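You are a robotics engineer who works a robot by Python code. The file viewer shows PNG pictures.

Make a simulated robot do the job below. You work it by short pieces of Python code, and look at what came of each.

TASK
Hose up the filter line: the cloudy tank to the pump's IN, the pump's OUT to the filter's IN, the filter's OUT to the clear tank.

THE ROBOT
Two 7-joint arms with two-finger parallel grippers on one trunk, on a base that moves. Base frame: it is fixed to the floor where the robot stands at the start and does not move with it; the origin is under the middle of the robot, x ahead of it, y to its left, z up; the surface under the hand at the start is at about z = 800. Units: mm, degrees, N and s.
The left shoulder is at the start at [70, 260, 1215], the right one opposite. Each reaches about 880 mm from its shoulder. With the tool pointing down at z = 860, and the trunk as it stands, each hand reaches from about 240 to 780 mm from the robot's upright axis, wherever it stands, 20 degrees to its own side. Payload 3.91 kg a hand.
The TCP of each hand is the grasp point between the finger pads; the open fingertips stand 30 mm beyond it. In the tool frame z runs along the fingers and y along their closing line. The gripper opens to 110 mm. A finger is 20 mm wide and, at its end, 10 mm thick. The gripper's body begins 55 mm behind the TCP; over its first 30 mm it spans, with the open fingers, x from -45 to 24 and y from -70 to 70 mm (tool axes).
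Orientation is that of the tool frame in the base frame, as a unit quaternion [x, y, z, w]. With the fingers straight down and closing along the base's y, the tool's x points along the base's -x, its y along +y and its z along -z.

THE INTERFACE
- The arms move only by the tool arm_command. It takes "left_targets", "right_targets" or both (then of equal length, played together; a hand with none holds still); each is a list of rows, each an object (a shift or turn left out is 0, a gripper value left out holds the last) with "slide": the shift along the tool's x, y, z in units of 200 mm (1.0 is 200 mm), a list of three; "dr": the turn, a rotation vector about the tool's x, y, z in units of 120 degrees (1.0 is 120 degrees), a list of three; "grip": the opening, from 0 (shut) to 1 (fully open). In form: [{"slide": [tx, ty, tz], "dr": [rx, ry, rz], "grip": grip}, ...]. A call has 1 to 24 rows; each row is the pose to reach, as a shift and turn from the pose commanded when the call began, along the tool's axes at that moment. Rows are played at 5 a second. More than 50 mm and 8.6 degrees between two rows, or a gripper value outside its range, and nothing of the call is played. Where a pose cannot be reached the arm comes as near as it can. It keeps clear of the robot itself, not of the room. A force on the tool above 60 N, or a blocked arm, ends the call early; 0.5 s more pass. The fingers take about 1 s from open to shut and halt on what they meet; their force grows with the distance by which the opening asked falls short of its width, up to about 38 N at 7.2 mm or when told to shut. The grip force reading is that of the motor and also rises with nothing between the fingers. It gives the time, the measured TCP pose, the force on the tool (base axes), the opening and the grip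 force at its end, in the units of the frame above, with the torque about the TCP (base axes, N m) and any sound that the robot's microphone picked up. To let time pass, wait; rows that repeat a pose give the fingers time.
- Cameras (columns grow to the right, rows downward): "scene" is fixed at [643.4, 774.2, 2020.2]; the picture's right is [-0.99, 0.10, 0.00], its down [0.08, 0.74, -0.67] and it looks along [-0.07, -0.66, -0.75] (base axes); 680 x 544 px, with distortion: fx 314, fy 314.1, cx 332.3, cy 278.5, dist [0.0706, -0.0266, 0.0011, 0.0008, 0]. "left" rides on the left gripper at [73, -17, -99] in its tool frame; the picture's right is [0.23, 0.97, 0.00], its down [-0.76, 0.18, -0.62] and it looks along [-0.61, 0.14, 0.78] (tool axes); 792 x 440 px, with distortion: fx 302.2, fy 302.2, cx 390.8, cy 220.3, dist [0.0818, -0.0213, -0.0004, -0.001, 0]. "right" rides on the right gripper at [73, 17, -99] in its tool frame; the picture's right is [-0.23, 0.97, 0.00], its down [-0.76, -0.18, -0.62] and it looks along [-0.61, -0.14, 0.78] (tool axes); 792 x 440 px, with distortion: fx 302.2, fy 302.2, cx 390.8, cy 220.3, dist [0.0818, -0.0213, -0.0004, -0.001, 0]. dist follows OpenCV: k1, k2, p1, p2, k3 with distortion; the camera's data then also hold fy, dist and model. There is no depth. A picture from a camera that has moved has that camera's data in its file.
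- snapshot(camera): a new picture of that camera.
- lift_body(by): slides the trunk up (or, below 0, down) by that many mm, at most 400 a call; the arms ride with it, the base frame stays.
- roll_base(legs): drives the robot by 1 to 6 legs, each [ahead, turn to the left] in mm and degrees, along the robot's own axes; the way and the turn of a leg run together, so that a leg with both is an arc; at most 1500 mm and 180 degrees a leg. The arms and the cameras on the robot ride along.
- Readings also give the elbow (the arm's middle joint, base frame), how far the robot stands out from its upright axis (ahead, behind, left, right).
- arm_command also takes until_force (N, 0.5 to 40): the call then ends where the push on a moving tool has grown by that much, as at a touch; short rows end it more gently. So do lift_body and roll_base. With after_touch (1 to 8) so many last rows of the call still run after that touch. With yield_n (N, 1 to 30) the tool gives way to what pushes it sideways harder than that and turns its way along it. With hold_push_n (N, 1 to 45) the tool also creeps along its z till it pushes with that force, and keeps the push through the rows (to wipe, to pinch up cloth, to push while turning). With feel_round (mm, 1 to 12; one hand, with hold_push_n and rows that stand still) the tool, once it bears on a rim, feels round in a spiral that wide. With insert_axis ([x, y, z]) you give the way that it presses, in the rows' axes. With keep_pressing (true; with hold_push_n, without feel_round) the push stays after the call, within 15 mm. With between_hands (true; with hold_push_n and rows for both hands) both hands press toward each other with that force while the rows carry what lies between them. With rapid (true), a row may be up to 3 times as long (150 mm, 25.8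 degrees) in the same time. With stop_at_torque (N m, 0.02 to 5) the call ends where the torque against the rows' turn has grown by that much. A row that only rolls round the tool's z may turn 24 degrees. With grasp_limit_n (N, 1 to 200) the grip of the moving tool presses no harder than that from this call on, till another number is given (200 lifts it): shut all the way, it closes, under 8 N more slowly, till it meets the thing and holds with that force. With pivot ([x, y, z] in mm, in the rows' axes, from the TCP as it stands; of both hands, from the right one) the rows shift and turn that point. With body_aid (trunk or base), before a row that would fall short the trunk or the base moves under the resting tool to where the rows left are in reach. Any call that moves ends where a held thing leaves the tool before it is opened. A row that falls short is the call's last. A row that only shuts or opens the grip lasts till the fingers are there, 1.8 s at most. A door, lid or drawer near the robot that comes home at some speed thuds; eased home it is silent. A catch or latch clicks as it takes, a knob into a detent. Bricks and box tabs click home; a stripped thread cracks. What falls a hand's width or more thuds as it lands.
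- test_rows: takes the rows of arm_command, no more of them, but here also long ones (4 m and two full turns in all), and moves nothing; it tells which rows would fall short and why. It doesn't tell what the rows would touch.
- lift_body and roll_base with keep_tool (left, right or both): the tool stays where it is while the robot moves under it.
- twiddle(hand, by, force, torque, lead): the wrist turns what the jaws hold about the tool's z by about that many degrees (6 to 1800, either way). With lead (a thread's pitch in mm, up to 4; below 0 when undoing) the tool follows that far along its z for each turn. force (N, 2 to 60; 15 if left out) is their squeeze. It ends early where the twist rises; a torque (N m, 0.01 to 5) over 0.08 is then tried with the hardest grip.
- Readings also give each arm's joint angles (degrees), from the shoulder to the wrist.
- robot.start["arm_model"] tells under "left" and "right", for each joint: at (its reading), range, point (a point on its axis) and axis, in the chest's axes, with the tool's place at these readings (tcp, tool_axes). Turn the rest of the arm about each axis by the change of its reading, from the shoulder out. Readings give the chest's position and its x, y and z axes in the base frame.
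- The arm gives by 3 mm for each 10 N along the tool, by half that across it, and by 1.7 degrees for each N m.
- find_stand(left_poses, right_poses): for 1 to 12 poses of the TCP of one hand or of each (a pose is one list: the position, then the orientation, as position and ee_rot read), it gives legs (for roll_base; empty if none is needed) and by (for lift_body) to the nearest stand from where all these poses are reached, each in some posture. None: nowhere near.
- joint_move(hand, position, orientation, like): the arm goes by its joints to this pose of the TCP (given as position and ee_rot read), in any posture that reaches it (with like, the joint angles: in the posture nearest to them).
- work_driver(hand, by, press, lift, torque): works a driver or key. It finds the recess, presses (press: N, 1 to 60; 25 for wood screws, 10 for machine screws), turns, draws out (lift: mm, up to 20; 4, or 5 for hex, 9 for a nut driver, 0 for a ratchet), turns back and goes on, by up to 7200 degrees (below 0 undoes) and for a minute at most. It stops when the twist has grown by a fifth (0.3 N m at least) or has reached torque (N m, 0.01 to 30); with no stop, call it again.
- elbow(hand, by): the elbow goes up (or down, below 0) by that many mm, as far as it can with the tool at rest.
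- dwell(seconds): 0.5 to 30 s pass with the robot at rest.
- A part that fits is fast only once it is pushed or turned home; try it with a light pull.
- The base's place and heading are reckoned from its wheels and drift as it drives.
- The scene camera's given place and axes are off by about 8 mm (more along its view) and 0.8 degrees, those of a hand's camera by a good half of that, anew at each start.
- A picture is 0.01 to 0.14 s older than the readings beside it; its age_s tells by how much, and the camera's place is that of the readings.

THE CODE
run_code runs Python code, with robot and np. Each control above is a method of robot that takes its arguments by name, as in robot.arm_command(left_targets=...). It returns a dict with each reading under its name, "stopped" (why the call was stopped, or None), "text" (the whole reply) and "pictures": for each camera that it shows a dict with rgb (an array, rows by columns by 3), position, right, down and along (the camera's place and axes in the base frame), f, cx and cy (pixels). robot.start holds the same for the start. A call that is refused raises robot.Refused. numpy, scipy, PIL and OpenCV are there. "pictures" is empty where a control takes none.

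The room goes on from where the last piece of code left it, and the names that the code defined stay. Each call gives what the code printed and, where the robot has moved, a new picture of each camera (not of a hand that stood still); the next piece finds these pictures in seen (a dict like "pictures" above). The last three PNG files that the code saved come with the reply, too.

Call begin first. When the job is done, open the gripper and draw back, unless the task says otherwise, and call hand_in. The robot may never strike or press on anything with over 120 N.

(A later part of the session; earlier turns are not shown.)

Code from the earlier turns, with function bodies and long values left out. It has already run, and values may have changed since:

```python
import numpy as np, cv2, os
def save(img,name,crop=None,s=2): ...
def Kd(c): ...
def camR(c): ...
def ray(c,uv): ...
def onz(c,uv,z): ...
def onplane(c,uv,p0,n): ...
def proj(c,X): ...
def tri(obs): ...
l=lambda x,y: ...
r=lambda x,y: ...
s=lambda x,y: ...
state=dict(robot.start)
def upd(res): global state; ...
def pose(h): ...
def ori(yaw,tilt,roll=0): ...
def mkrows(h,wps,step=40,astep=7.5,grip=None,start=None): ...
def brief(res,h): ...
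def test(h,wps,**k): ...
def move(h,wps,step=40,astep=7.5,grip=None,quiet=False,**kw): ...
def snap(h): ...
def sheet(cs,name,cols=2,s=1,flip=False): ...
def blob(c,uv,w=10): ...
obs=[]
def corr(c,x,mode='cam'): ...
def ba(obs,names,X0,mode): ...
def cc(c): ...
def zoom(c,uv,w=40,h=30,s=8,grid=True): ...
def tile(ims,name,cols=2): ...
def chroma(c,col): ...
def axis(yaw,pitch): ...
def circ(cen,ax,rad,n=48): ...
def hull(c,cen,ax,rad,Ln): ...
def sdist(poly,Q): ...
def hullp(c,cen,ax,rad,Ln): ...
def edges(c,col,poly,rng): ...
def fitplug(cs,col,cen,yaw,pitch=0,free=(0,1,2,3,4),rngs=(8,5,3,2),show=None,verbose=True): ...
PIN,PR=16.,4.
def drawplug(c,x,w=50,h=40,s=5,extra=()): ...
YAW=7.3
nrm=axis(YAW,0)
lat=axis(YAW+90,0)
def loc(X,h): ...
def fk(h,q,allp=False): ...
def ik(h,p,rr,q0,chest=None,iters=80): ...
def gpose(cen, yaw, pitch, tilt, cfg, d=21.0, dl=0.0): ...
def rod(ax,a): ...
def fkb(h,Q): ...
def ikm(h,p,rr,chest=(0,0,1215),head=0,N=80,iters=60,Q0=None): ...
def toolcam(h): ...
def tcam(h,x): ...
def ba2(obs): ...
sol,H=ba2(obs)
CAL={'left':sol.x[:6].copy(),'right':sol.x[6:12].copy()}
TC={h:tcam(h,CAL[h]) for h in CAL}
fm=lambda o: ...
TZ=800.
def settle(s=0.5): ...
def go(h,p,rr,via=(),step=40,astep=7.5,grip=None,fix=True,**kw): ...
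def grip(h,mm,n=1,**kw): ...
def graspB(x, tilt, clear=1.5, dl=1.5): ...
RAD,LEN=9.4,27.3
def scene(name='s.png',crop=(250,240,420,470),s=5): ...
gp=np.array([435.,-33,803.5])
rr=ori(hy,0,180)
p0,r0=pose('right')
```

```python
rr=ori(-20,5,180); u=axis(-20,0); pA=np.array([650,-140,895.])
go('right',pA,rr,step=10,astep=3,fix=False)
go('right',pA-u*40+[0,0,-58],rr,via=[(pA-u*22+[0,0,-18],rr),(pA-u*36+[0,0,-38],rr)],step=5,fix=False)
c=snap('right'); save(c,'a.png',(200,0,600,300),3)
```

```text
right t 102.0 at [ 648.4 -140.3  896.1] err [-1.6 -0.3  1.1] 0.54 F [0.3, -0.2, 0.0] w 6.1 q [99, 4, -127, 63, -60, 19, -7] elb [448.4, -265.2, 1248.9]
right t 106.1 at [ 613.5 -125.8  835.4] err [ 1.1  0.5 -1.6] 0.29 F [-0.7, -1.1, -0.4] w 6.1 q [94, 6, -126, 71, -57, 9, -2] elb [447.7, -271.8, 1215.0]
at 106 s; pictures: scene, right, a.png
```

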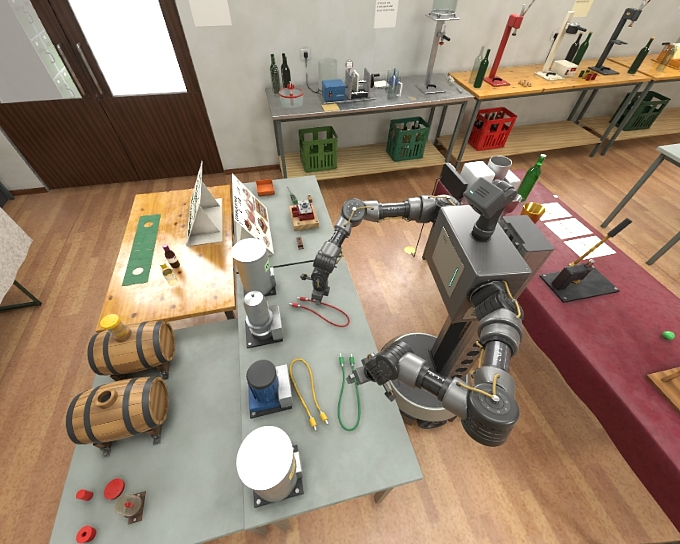

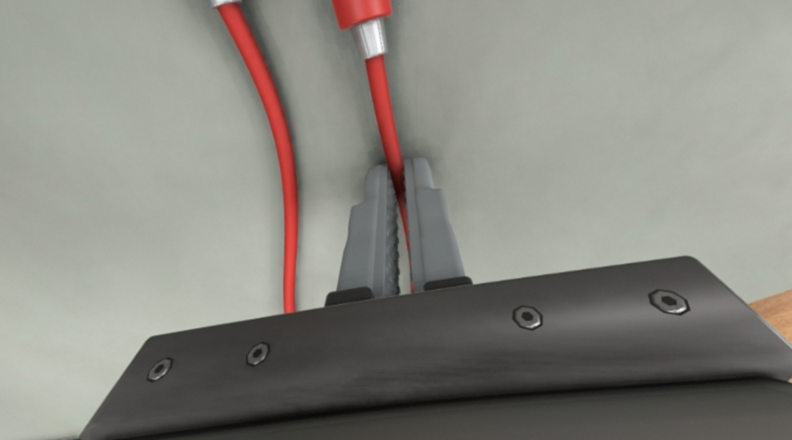

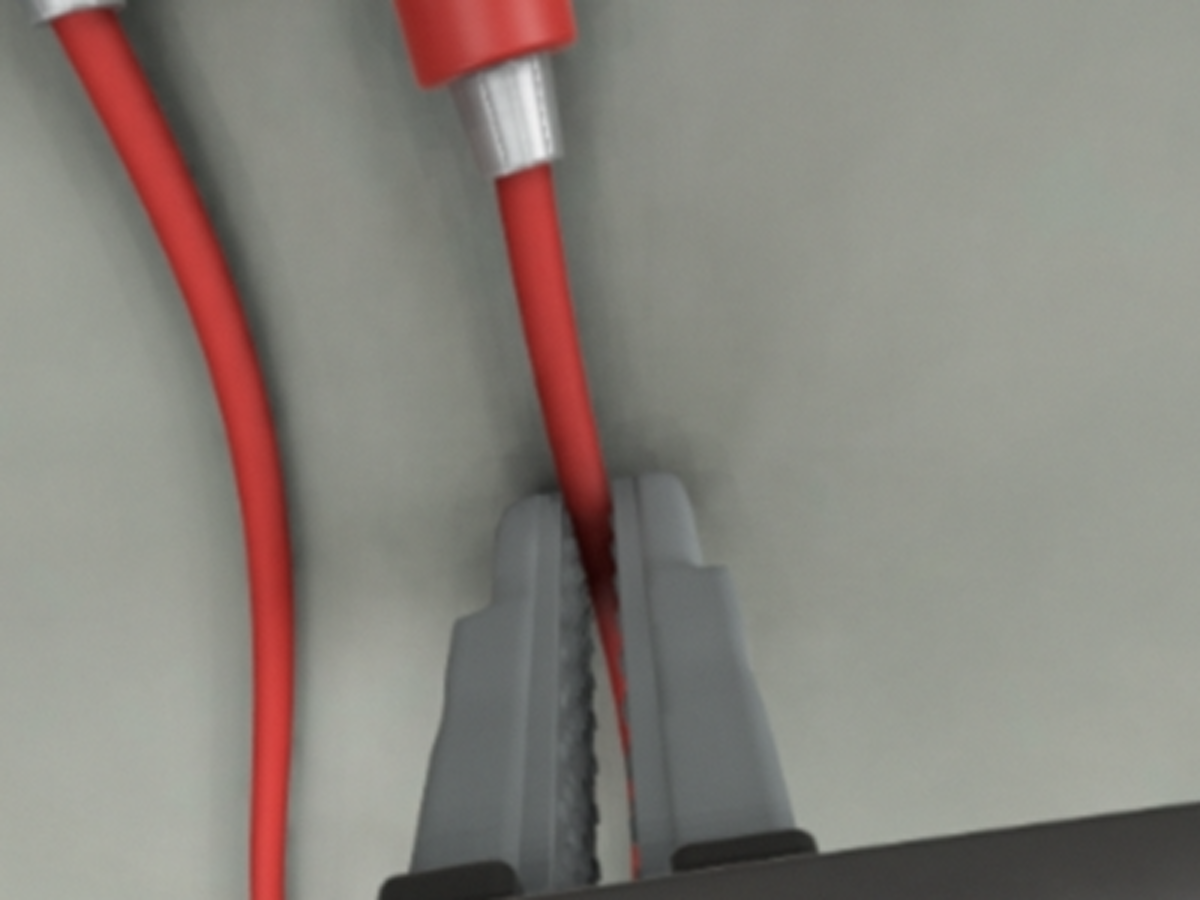

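```python
grip('right',20,grasp_limit_n=200); settle()
p0,r0=pose('right')
go('right',p0+[0,0,50],r0,step=12,fix=False)
go('right',np.array([660,-120,900.]),ori(-12,25,180),grip=34/110,fix=False)
c4=snap('right')
go('right',np.array([670,-150,900.]),ori(-12,45,180),fix=False)
c5=snap('right'); sheet([c4,c5],'a.png'); scene()
```

```text
right t 106.7 pos [613.7, -125.8, 835.3] F [0.2, 0.1, 0.1] T [0.0, 0.0, -0.02] w 20.2 gf 0.0 stop None
    ["right joints allow a turn about the tool's z of: [190.0, -180.0]"]
right t 109.2 at [ 613.3 -125.9  885.5] err [-0.4 -0.2  0.3] 0.0 F [-0.1, -0.2, -1.0] w 20.2 q [99, 7, -123, 74, -61, 12, -1] elb [449.0, -280.7, 1247.6]
right t 110.8 at [ 659.2 -119.6  900.4] err [-0.8  0.4  0.4] 0.18 F [0.5, 0.2, 0.4] w 34.3 q [100, 6, -125, 79, -57, -9, -4] elb [445.5, -271.5, 1256.8]
right t 112.4 at [ 670.9 -150.9  899.4] err [ 0.9 -0.9 -0.6] 0.21 F [0.4, 0.2, -0.4] w 34.3 q [97, 9, -126, 89, -56, -37, 2] elb [447.8, -300.5, 1239.1]
at 112 s; pictures: scene, right, a.png, s.png
```

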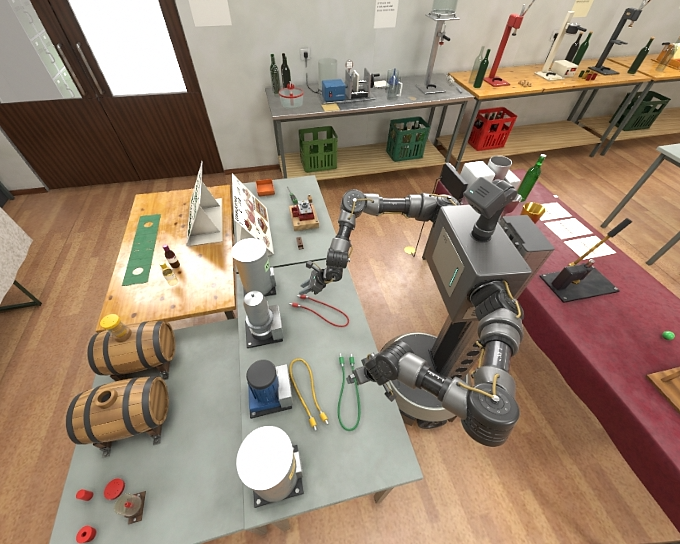

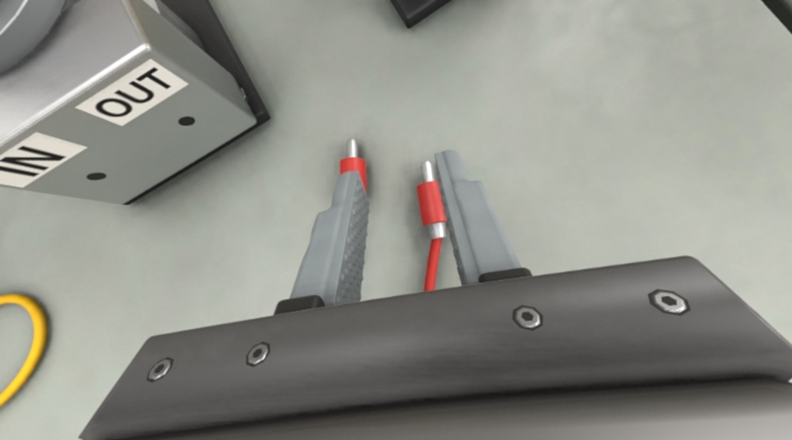

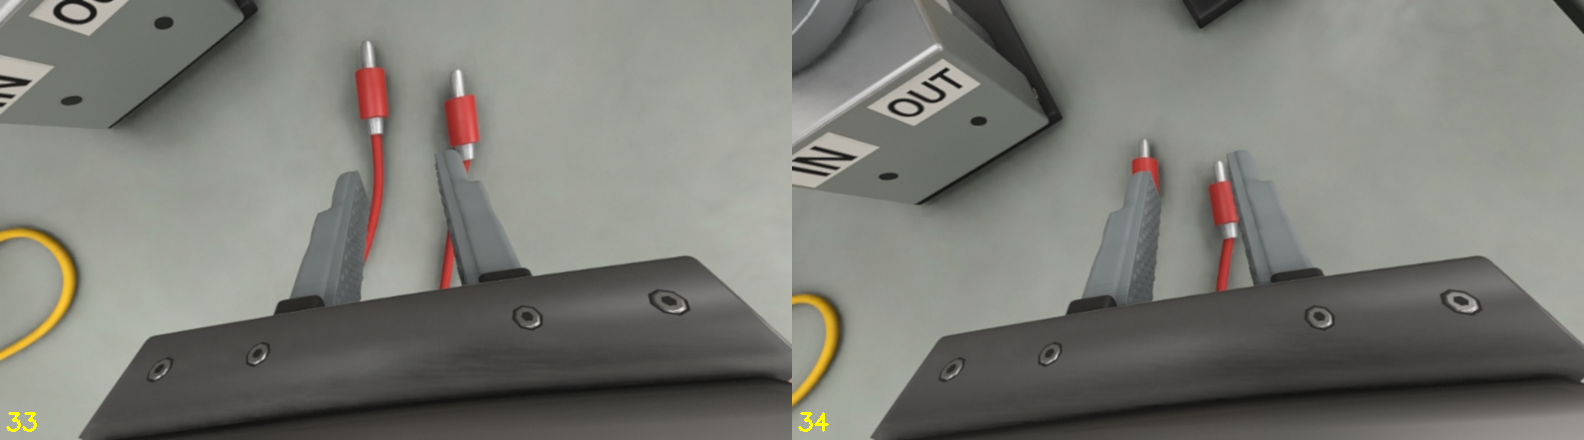

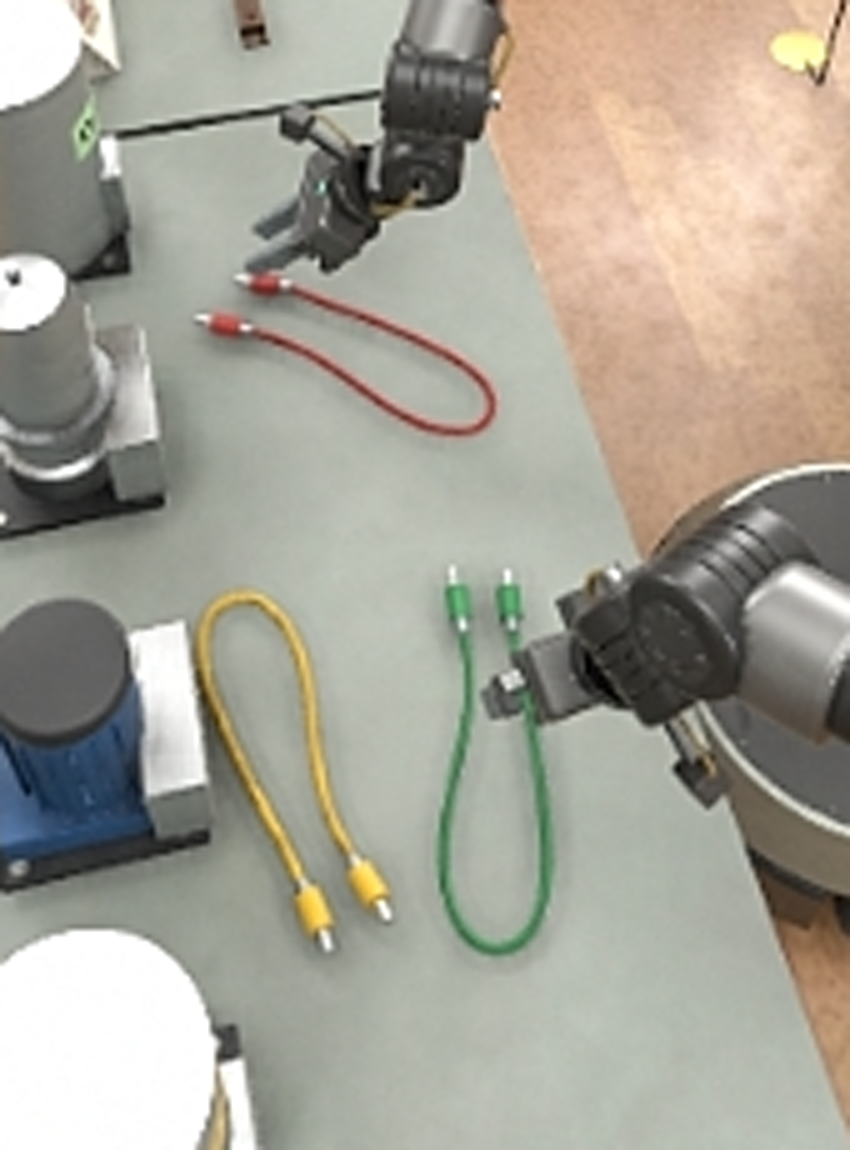

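```python
def addobs(c,ks,w=14):
    for k in ks:
        uv=proj(cc(c),H[k]); q,ar=blob(c,uv,w); print(c['id'],k,'pred',uv,'found',q,'area',round(ar)); obs.append((c['id'],k,q))
def recal():
    global sol,H,CAL,TC
    sol,H=ba2(obs); CAL={'left':sol.x[:6].copy(),'right':sol.x[6:12].copy()}; TC={h:tcam(h,CAL[h]) for h in CAL}
addobs(c4,['fin','fout'],18); addobs(c5,['fin','fout'],18); recal()
def guess(c,uvb,uvt):
    a=onz(c,uvb,811); b=onz(c,uvt,813); return a,np.degrees(np.arctan2(*(b-a)[[1,0]]))
R1=fitplug([cc(c4)],'r',*guess(cc(c4),(372,94),(367,42)),8,free=(0,1,3,4))
R2=fitplug([cc(c4),cc(c5)],'r',*guess(cc(c4),(462,120),(458,70)),4,show='a.png')
p,rr=graspB(R1,35+min(R1[4],10)); print(p)
pi_,ri_=gpose(H['fout']-nrm*13.5,YAW,0,35,'B')
test('right',[(p+[0,0,40],rr),(p,rr),(p+[0,0,40],rr),(pi_-nrm*40,ri_),(pi_+nrm*5,ri_)])
go('right',p+[0,0,35],rr)
c6=snap('right'); R1=fitplug([cc(c4),cc(c6)],'r',R1[:3],R1[3],R1[4],show='b.png')
```

```text
33 fin pred [72.6 98.3] found [ 71.2 100.1] area 152
33 fout pred [164.6  20.7] found [163.3  22.6] area 194
34 fin pred [ 96.6 175.7] found [ 96. 176.] area 111
34 fout pred [186.3 120.6] found [186.3 120.7] area 119
rms 0.3392080624664457 L [0.31, 2.1, 11.76, 0.42, 0.09, 0.04] R [-3.21, -1.56, 2.45, 0.22, -0.25, 0.15] finger [ 9.8 56.1 29.4]
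[0.3 0.5 0.4 0.1 0.1 0.1 0.3 0.5 0.5 0.1 0.  0. ]
   cl [713.7 542.7 849.9] [0.9 0.8 0.9]
   pin [743.2 314.9 849.8] [0.6 0.4 0.6]
   pout [752.1 245.3 849.6] [0.5 0.4 0.6]
   fin [779.9  26.8 850.8] [0.5 0.5 0.7]
   fout [788.6 -42.6 851.1] [0.4 0.3 0.7]
   clr [ 818.3 -270.1  851.2] [0.6 0.4 0.7]
plug [724.0, -120.8, 811.0, -19.7, 5.0, 9.4, 27.3] med 0.26 n [104]
plug [685.7, -166.8, 809.0, -12.3, 5.1, 9.4, 27.3] med 0.3 n [102, 61]
pad on axis from -11.25 to 8.0 plug centre in tool [-0.7  0.  25.4]
[ 709.2 -115.5  830.9]
every row is in reach
right t 115.2 at [ 709.9 -115.   866.2] err [0.7 0.5 0.3] 0.33 F [1.1, 0.0, 0.5] w 34.3 q [90, -1, -124, 64, -58, -26, -1] elb [446.8, -232.3, 1196.6]
plug [723.6, -122.1, 815.6, -19.5, 2.5, 9.4, 27.3] med 0.46 n [81, 108]
at 115 s; pictures: scene, right, a.png, b.png
```

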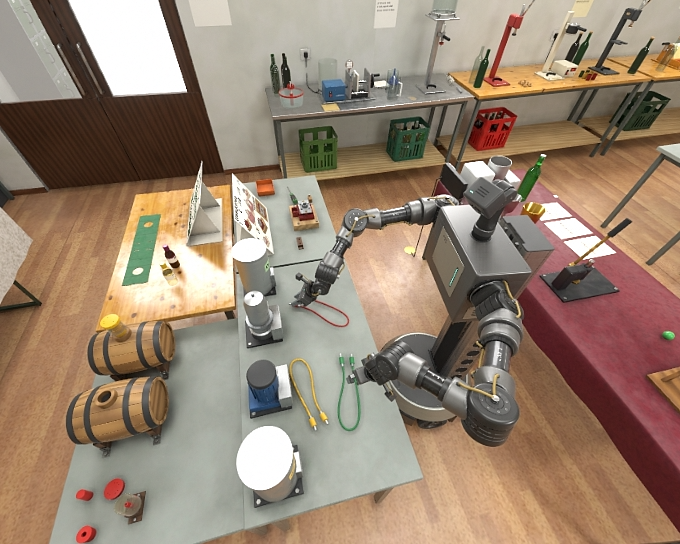

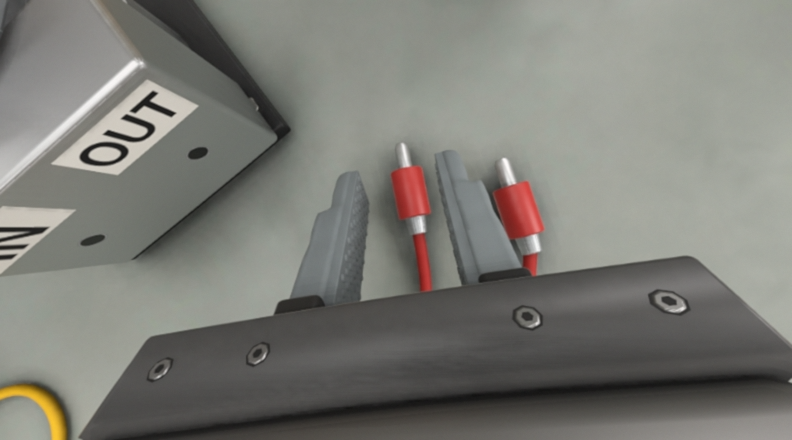

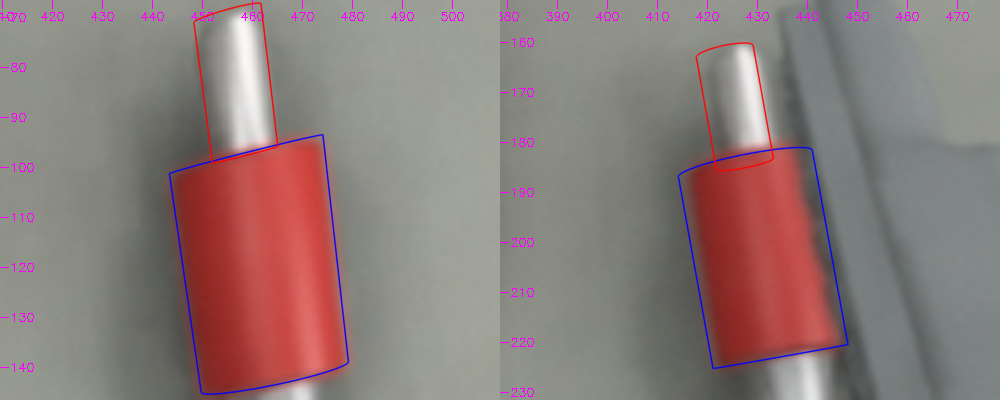

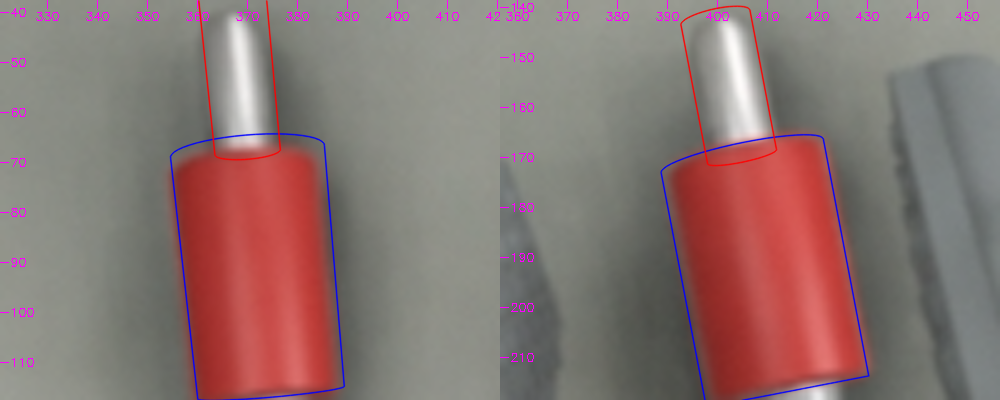

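```python
def fittable(c,col,x,show=None):
    x=np.array(x,float)
    for i in range(2):
        z=TZ+RAD*np.cos(np.radians(x[4]))+LEN/2*abs(np.sin(np.radians(x[4])))
        cen=onz(c,proj(c,x[:3]),z)
        x=fitplug([c],col,cen,x[3],x[4],free=(0,1,3,4),rngs=(5,3,2) if i==0 else (2,),verbose=i==1,show=show if i==1 else None)
    return x
R1=fittable(cc(c6),'r',R1,'a.png')
p,rr=graspB(R1,35+R1[4],clear=1.2,dl=2)
go('right',p+[0,0,12],rr)
go('right',p,rr,step=3,until_force=5,fix=False)
c7=snap('right'); x=fittable(cc(c7),'r',R1); print('in tool',c7['tr'].inv().apply(x[:3]-c7['tp']))
grip('right',0); settle(); brief(state,'right')
```

```text
plug [724.5, -122.4, 809.6, -19.3, 0.5, 9.4, 27.3] med 0.03 n [106]
pad on axis from -10.75 to 6.75 plug centre in tool [-1.1  0.  26.1]
right t 117.4 at [ 712.3 -117.4  842.7] err [ 1.2  0.3 -0.7] 0.31 F [-1.5, -0.3, -0.3] w 34.3 q [88, 0, -124, 60, -55, -20, -6] elb [446.5, -232.8, 1177.9]
right t 119.1 at [ 711.1 -117.8  831.5] err [ 0.  -0.1  0.1] 0.43 F [-0.2, -0.9, 0.6] w 34.3 q [87, -1, -124, 59, -54, -21, -6] elb [445.6, -230.4, 1170.9]
plug [725.2, -122.2, 809.7, -19.4, 1.2, 9.4, 27.3] med 0.26 n [132]
in tool [-0.8 -0.6 26.3]
right t 119.9 pos [711.2, -117.7, 831.4] F [-0.9, -0.2, 0.7] T [0.01, 0.04, -0.01] w 17.5 gf 37.6 stop None
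    ["right joints allow a turn about the tool's z of: [360.0, -180.0]"]
right t 120.4 pos [711.1, -117.7, 831.5] F [-0.3, -0.4, 0.3] T [0.0, 0.0, -0.02] w 17.5 gf 38.2 stop None
at 120 s; pictures: scene, right, a.png
```

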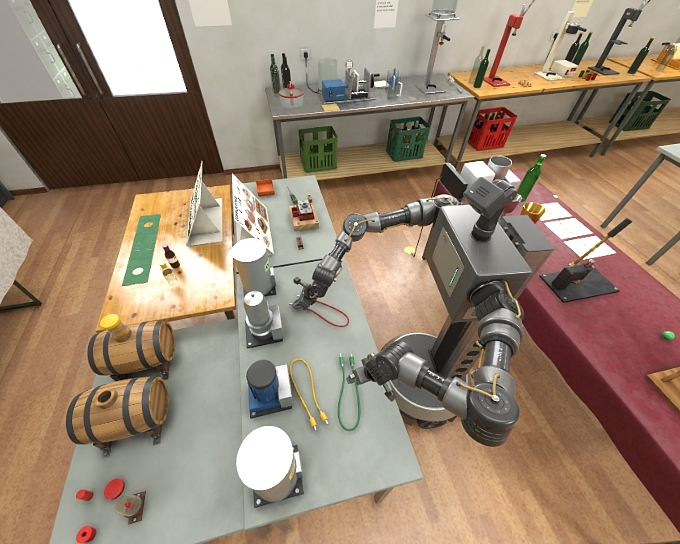

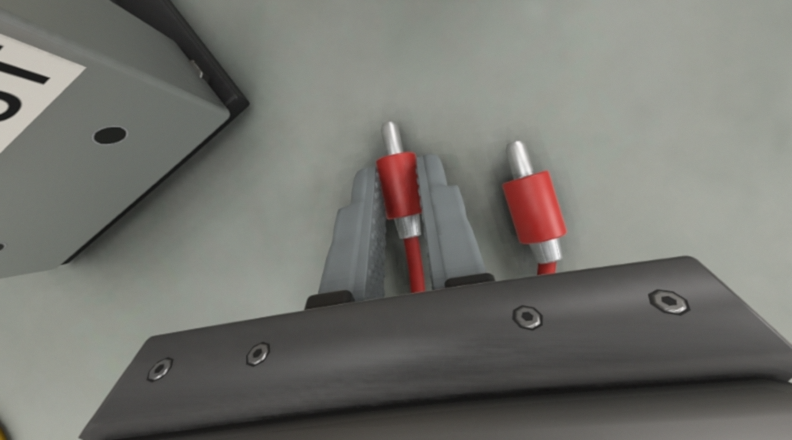

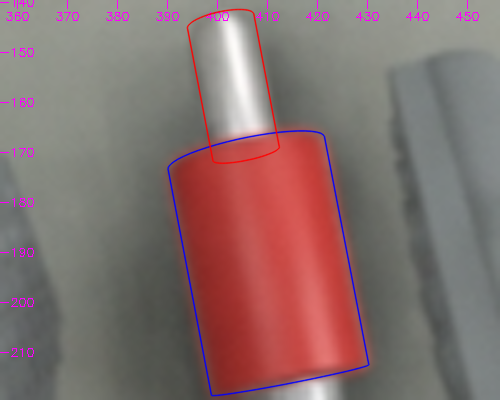

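```python
held={}
def sethold(h,c,x):
    cen=c['tr'].inv().apply(x[:3]-c['tp']); ax=c['tr'].inv().apply(axis(x[3],x[4])); cen[1]=0; ax[1]=0; ax/=np.linalg.norm(ax)
    held[h]=(cen,ax); print('held',cen,'tilt',np.degrees(np.arctan2(ax[2],ax[0])))
def toolfor(h,tip,yaw=YAW,pitch=0):
    cen,ax=held[h]; rr=ori(yaw,np.degrees(np.arctan2(ax[2],ax[0]))+pitch,180)
    return np.array(tip)-rr.apply(cen+ax*(LEN/2+PIN)),rr
def tipnow(h):
    cen,ax=held[h]; p,rr=pose(h); return p+rr.apply(cen+ax*(LEN/2+PIN))
def plugnow(h):
    cen,ax=held[h]; p,rr=pose(h); a=rr.apply(ax)
    return np.r_[p+rr.apply(cen),np.degrees(np.arctan2(a[1],a[0])),np.degrees(np.arcsin(a[2])),RAD,LEN]
sethold('right',c7,x)
p0,r0=pose('right')
p1,r1=toolfor('right',H['fout']-nrm*40); p2,r2=toolfor('right',H['fout']-nrm*12)
go('right',p2,r2,via=[(p0+[-5,0,35],r0),(p1,r1)],step=12,astep=4)
test('left',[((650,130,910),ori(-58,25))])
go('left',np.array([650,130,910.]),ori(-58,25),fix=False)
cA=snap('right'); cB=snap('left'); scene()
```

```text
held [-0.8  0.  26.3] tilt 34.60746151516452
right t 125.0 at [733.2 -51.  873.9] err [ 0.1 -1.3  0.7] 0.28 F [-0.7, -0.2, 0.0] w 17.3 q [91, -1, -124, 58, -42, -11, -33] elb [447.8, -230.9, 1199.2]
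every row is in reach
left t 127.7 at [651.2 128.6 909.5] err [ 1.2 -1.4 -0.5] 0.32 F [-0.7, 0.3, 0.2] w 109.9 q [94, 23, -113, 79, -45, 7, 92] elb [429.0, 378.1, 1228.1]
at 128 s; pictures: scene, right, left, s.png
```

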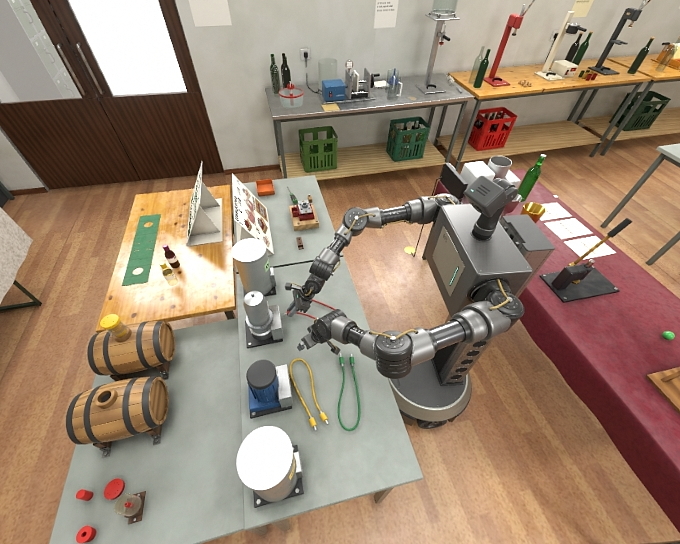

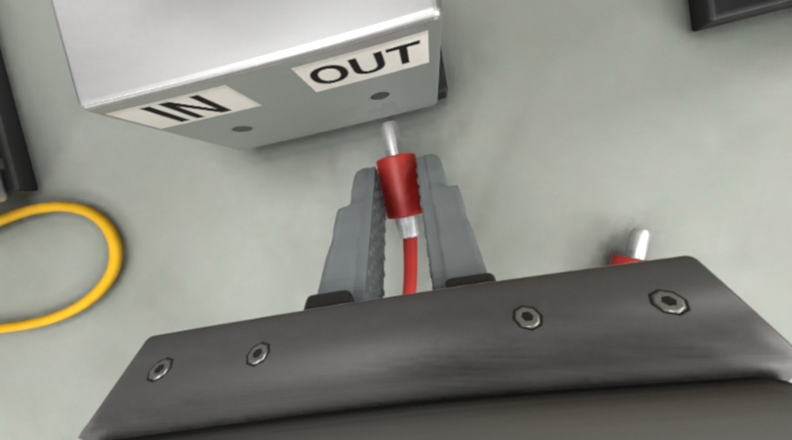

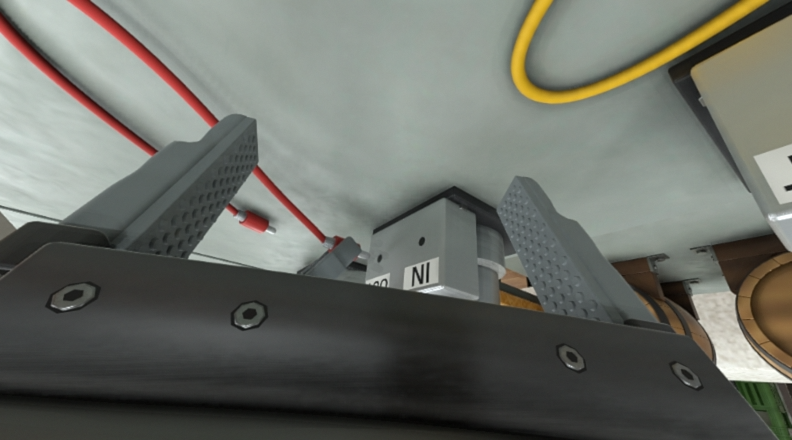

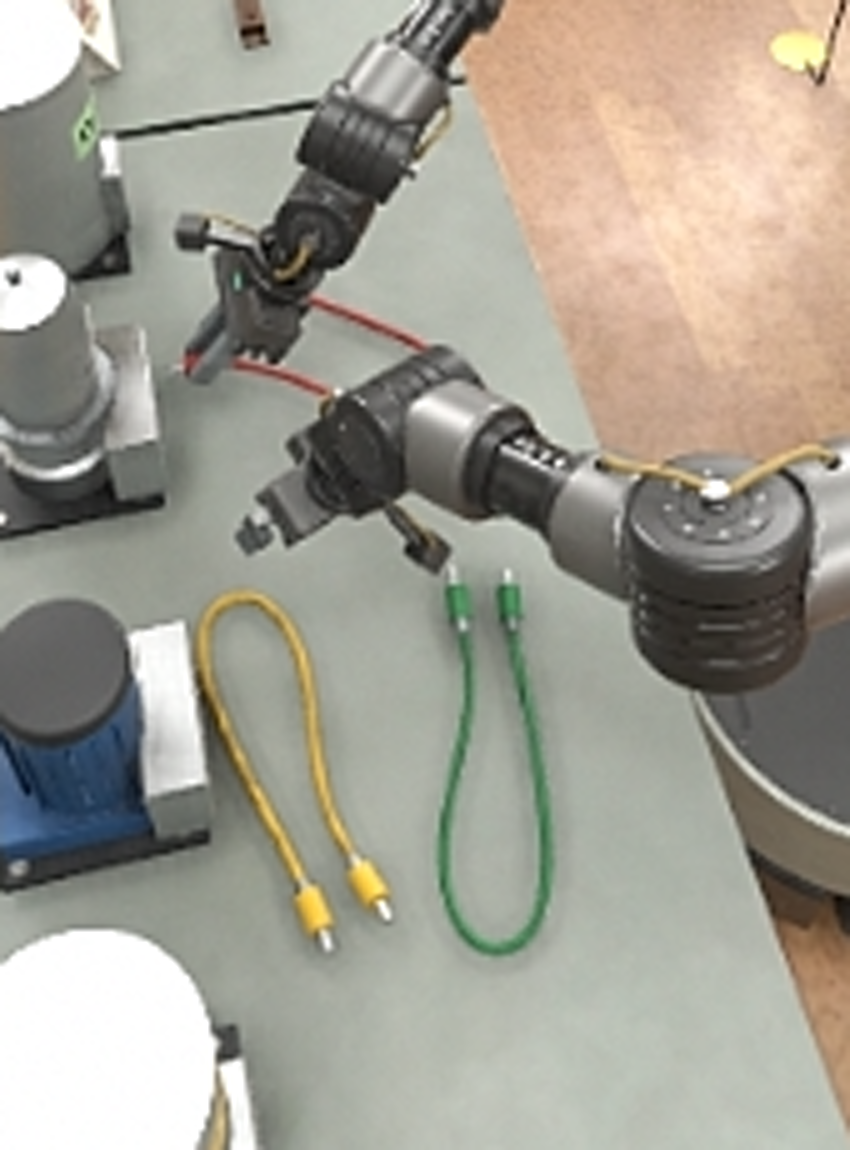

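```python
def overlay(c,x,hn,w=50,h=40,s=8,shift=True):
    k=cc(c); hp=H[hn]; uv=proj(k,hp); q,ar=blob(c,uv,14)
    print(c['hand'],'hole pred',uv,'found',q,'area',round(ar))
    ax=axis(x[3],x[4]); tip=x[:3]+ax*(LEN/2+PIN)
    a,(x0,y0,s)=zoom(k,proj(k,tip-ax*8),w,h,s)
    T=lambda p:((np.atleast_2d(p)-[x0,y0]+.5)*s*16).round().astype(np.int32)
    cv2.polylines(a,[T(hullp(k,x[:3],ax,x[5],x[6]))],True,(0,0,255),1,cv2.LINE_AA,4)
    cv2.polylines(a,[T(hullp(k,x[:3]+ax*(x[6]/2+PIN/2),ax,PR,PIN))],True,(255,0,0),1,cv2.LINE_AA,4)
    cv2.polylines(a,[T(proj(k,circ(hp,nrm,4.4)))],True,(0,255,255),1,cv2.LINE_AA,4)
    cv2.polylines(a,[T(proj(k,np.linspace(hp,hp-nrm*60,8)))],False,(0,255,255),1,cv2.LINE_AA,4)
    return a
x=plugnow('right'); print(x, 'tip rel',loc(tipnow('right'),'fout'))
tile([overlay(cA,x,'fout',80,80,5),overlay(cB,x,'fout',40,40,10)],'a.png')
```

```text
[747.1 -49.7 851.9   7.2   0.3   9.4  27.3] tip rel [-12.4  -1.8   0.9]
right hole pred [378.9  96.8] found [379.5  95.4] area 104
left hole pred [378.  260.4] found [379.3 257.9] area 27
at 128 s; pictures: a.png
```

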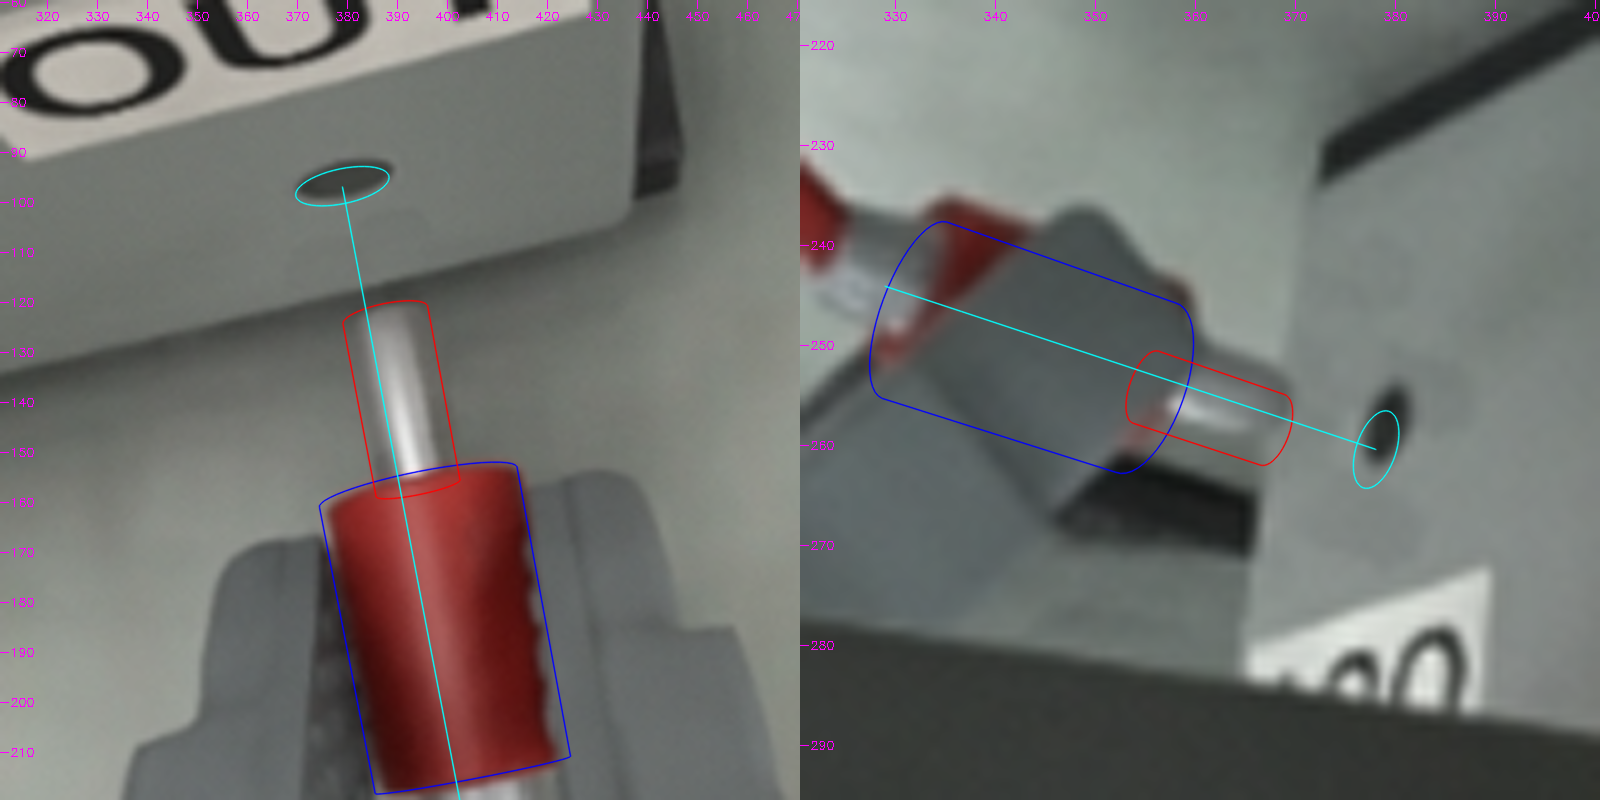

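```python
def shift(h,d,n=None,hold=0,step=2.,g=None,**kw):
    p,rr=pose(h); d=np.array(d,float); n=n or max(1,int(np.ceil(np.linalg.norm(d)/step)))
    rows=[{'slide':(rr.inv().apply(d*i/n)/200).tolist()} for i in range(1,n+1)]; rows+=[dict(rows[-1])]*hold
    res=upd(robot.arm_command(**{h+'_targets':rows},**kw)); return res
def rep(h,hn,res=None):
    res=res or state
    F=np.array(res[h+'_ft_force']); ex=[ln for ln in res['text'].split('\n') if not ln.startswith(('t:','left_','right_','trunk','robot x','stands','chest','left joints','right joints'))]
    print('t',res['t'],'tip rel',loc(tipnow(h),hn),'F(n,l,z)',np.array([F@nrm,F@lat,F[2]]),'T',res[h+'_wrist_torque'],'w',res[h+'_grip_width'],ex)
shift('right',lat*1.6+[0,0,-0.8]+nrm*8,hold=1); settle(); rep('right','fout')
cA=snap('right'); cB=snap('left'); x=plugnow('right')
tile([overlay(cA,x,'fout',80,80,5),overlay(cB,x,'fout',40,40,10)],'a.png')
```

```text
t 129.5 tip rel [-2.5  0.1  1.9] F(n,l,z) [-0.3 -0.5 -0.2] T [-0.01, 0.03, -0.01] w 17.3 []
right hole pred [386.4 117.2] found [385.9 113.9] area 82
left hole pred [378.  260.5] found [379.1 258.2] area 31
at 130 s; pictures: scene, right, a.png
```

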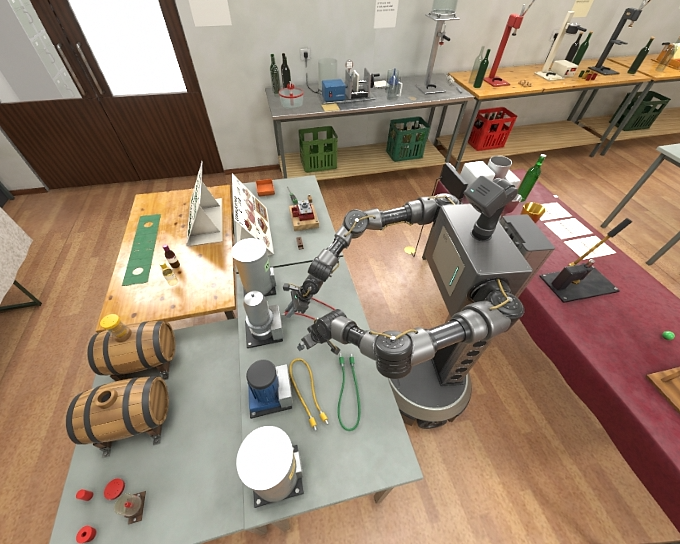

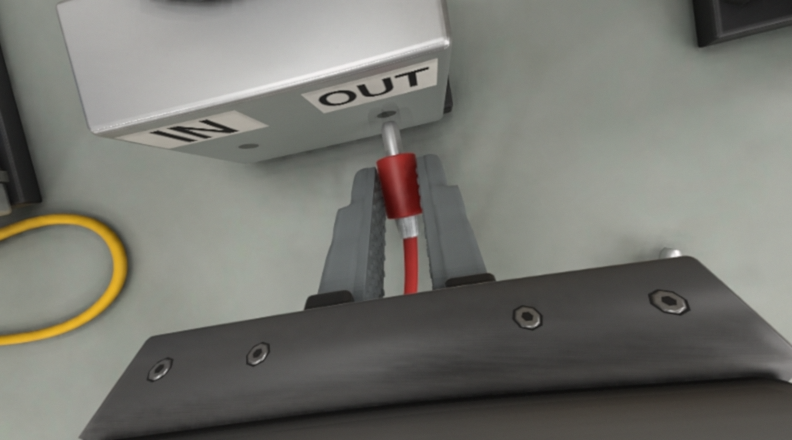

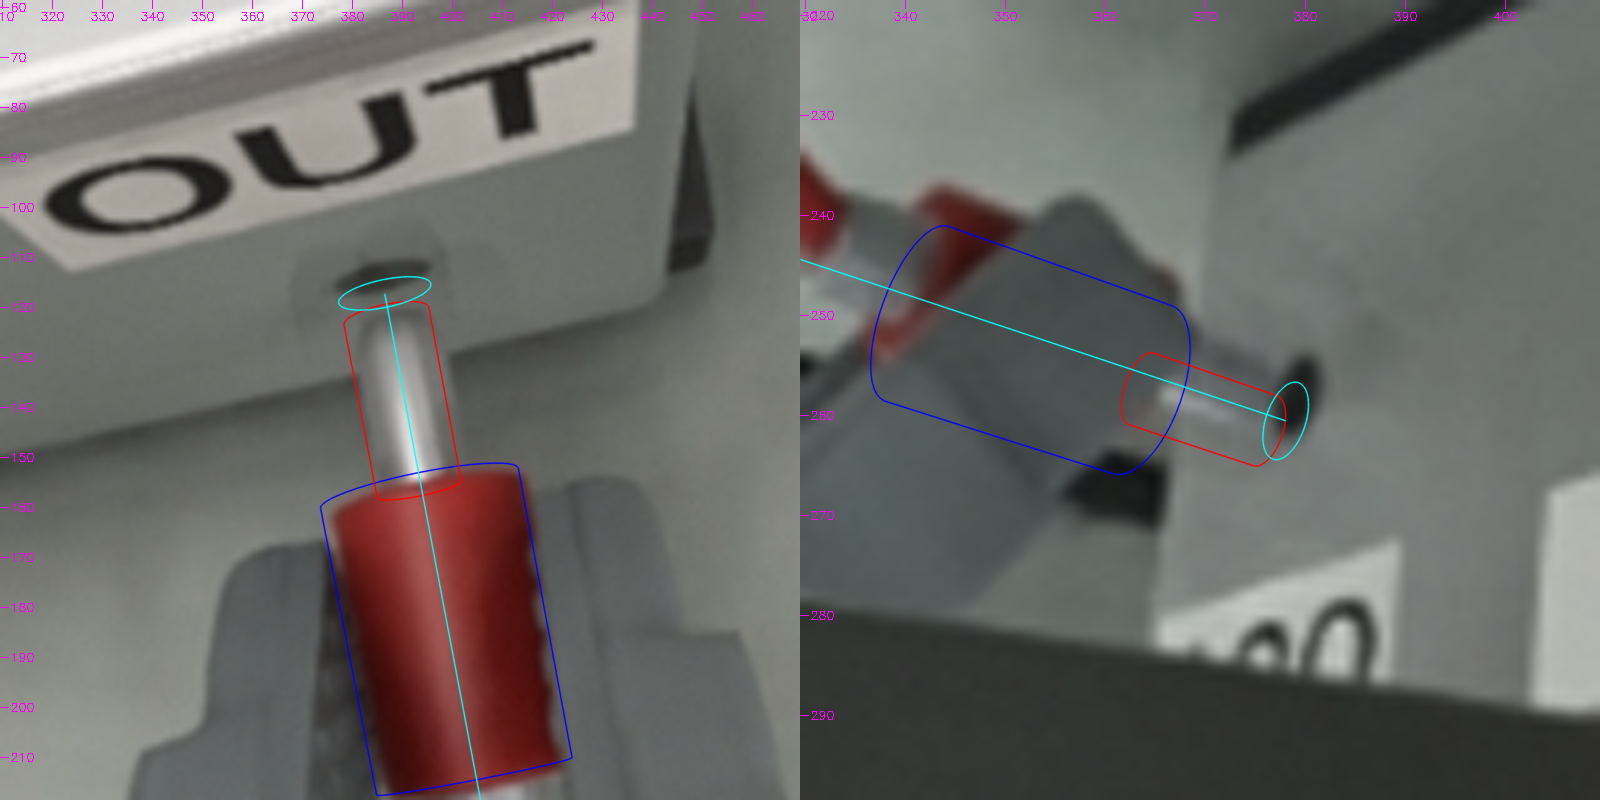

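```python
shift('right',[0,0,-1.8],hold=2); settle(); rep('right','fout')
res=shift('right',nrm*20,step=1.,until_force=6); rep('right','fout',res); settle(); rep('right','fout')
cA=snap('right'); cB=snap('left'); x=plugnow('right')
tile([overlay(cA,x,'fout',80,80,5),overlay(cB,x,'fout',40,40,10)],'a.png')
```

```text
t 130.7 tip rel [-2.4 -1.  -1.3] F(n,l,z) [0.7 0.1 0.7] T [0.01, 0.01, 0.01] w 17.3 []
t 134.8 tip rel [10.2  0.7  0.3] F(n,l,z) [-2.2 -0.8  1.8] T [0.0, -0.02, 0.03] w 17.3 ["stopped in row 18 (right hand): the force on the tool changed by as much as was asked; the commanded pose now lies on the row's line, as far along as the tool got"]
t 135.3 tip rel [10.1  0.6  0.2] F(n,l,z) [-0.2  1.3  0.7] T [0.04, -0.05, 0.08] w 17.3 []
right hole pred [392.  145.2] found [393.3 150.6] area 278
left hole pred [378.  260.4] found [370.9 257.1] area 268
at 135 s; pictures: scene, right, a.png
```

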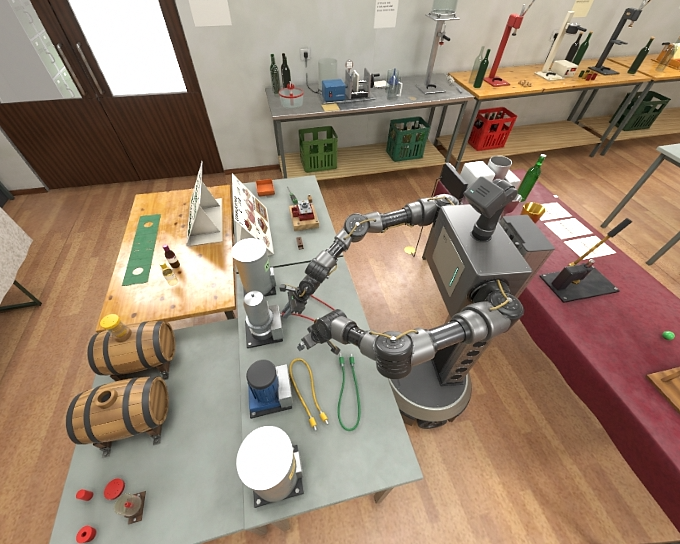

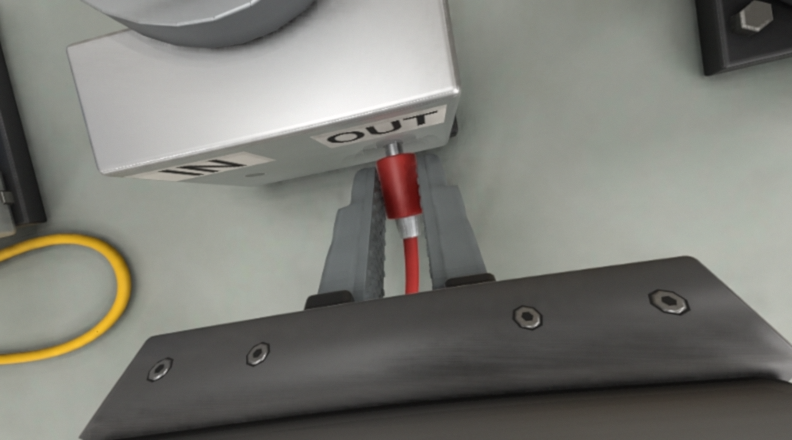

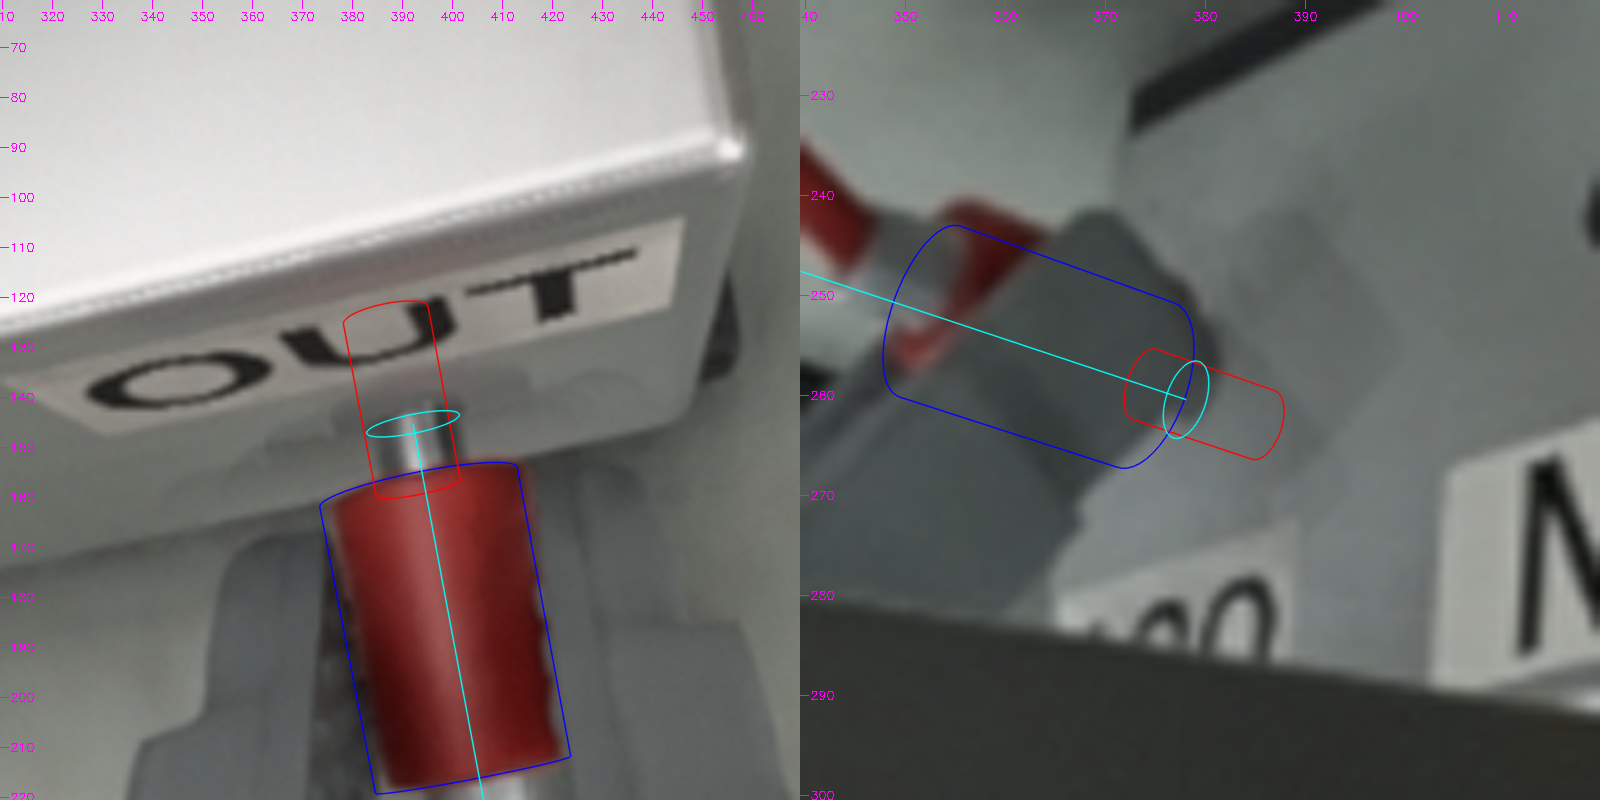

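```python
res=shift('right',nrm*12,step=0.75,until_force=20); rep('right','fout',res); settle(); rep('right','fout')
cA=snap('right'); cB=snap('left'); x=plugnow('right')
tile([overlay(cA,x,'fout',80,80,5),overlay(cB,x,'fout',40,40,10)],'a.png')
```

```text
t 138.8 tip rel [17.1 -0.7 -0.6] F(n,l,z) [-13.9  -0.1   4. ] T [0.04, 0.22, 0.01] w 17.3 ['heard: snap']
t 139.3 tip rel [17.1 -0.7 -0.6] F(n,l,z) [-13.    0.1   4.1] T [0.01, 0.19, 0.0] w 17.3 []
right hole pred [392.9 160. ] found [393.1 163. ] area 343
left hole pred [379.9 258.5] found [382.4 254.2] area 78
at 139 s; pictures: scene, right, a.png
```

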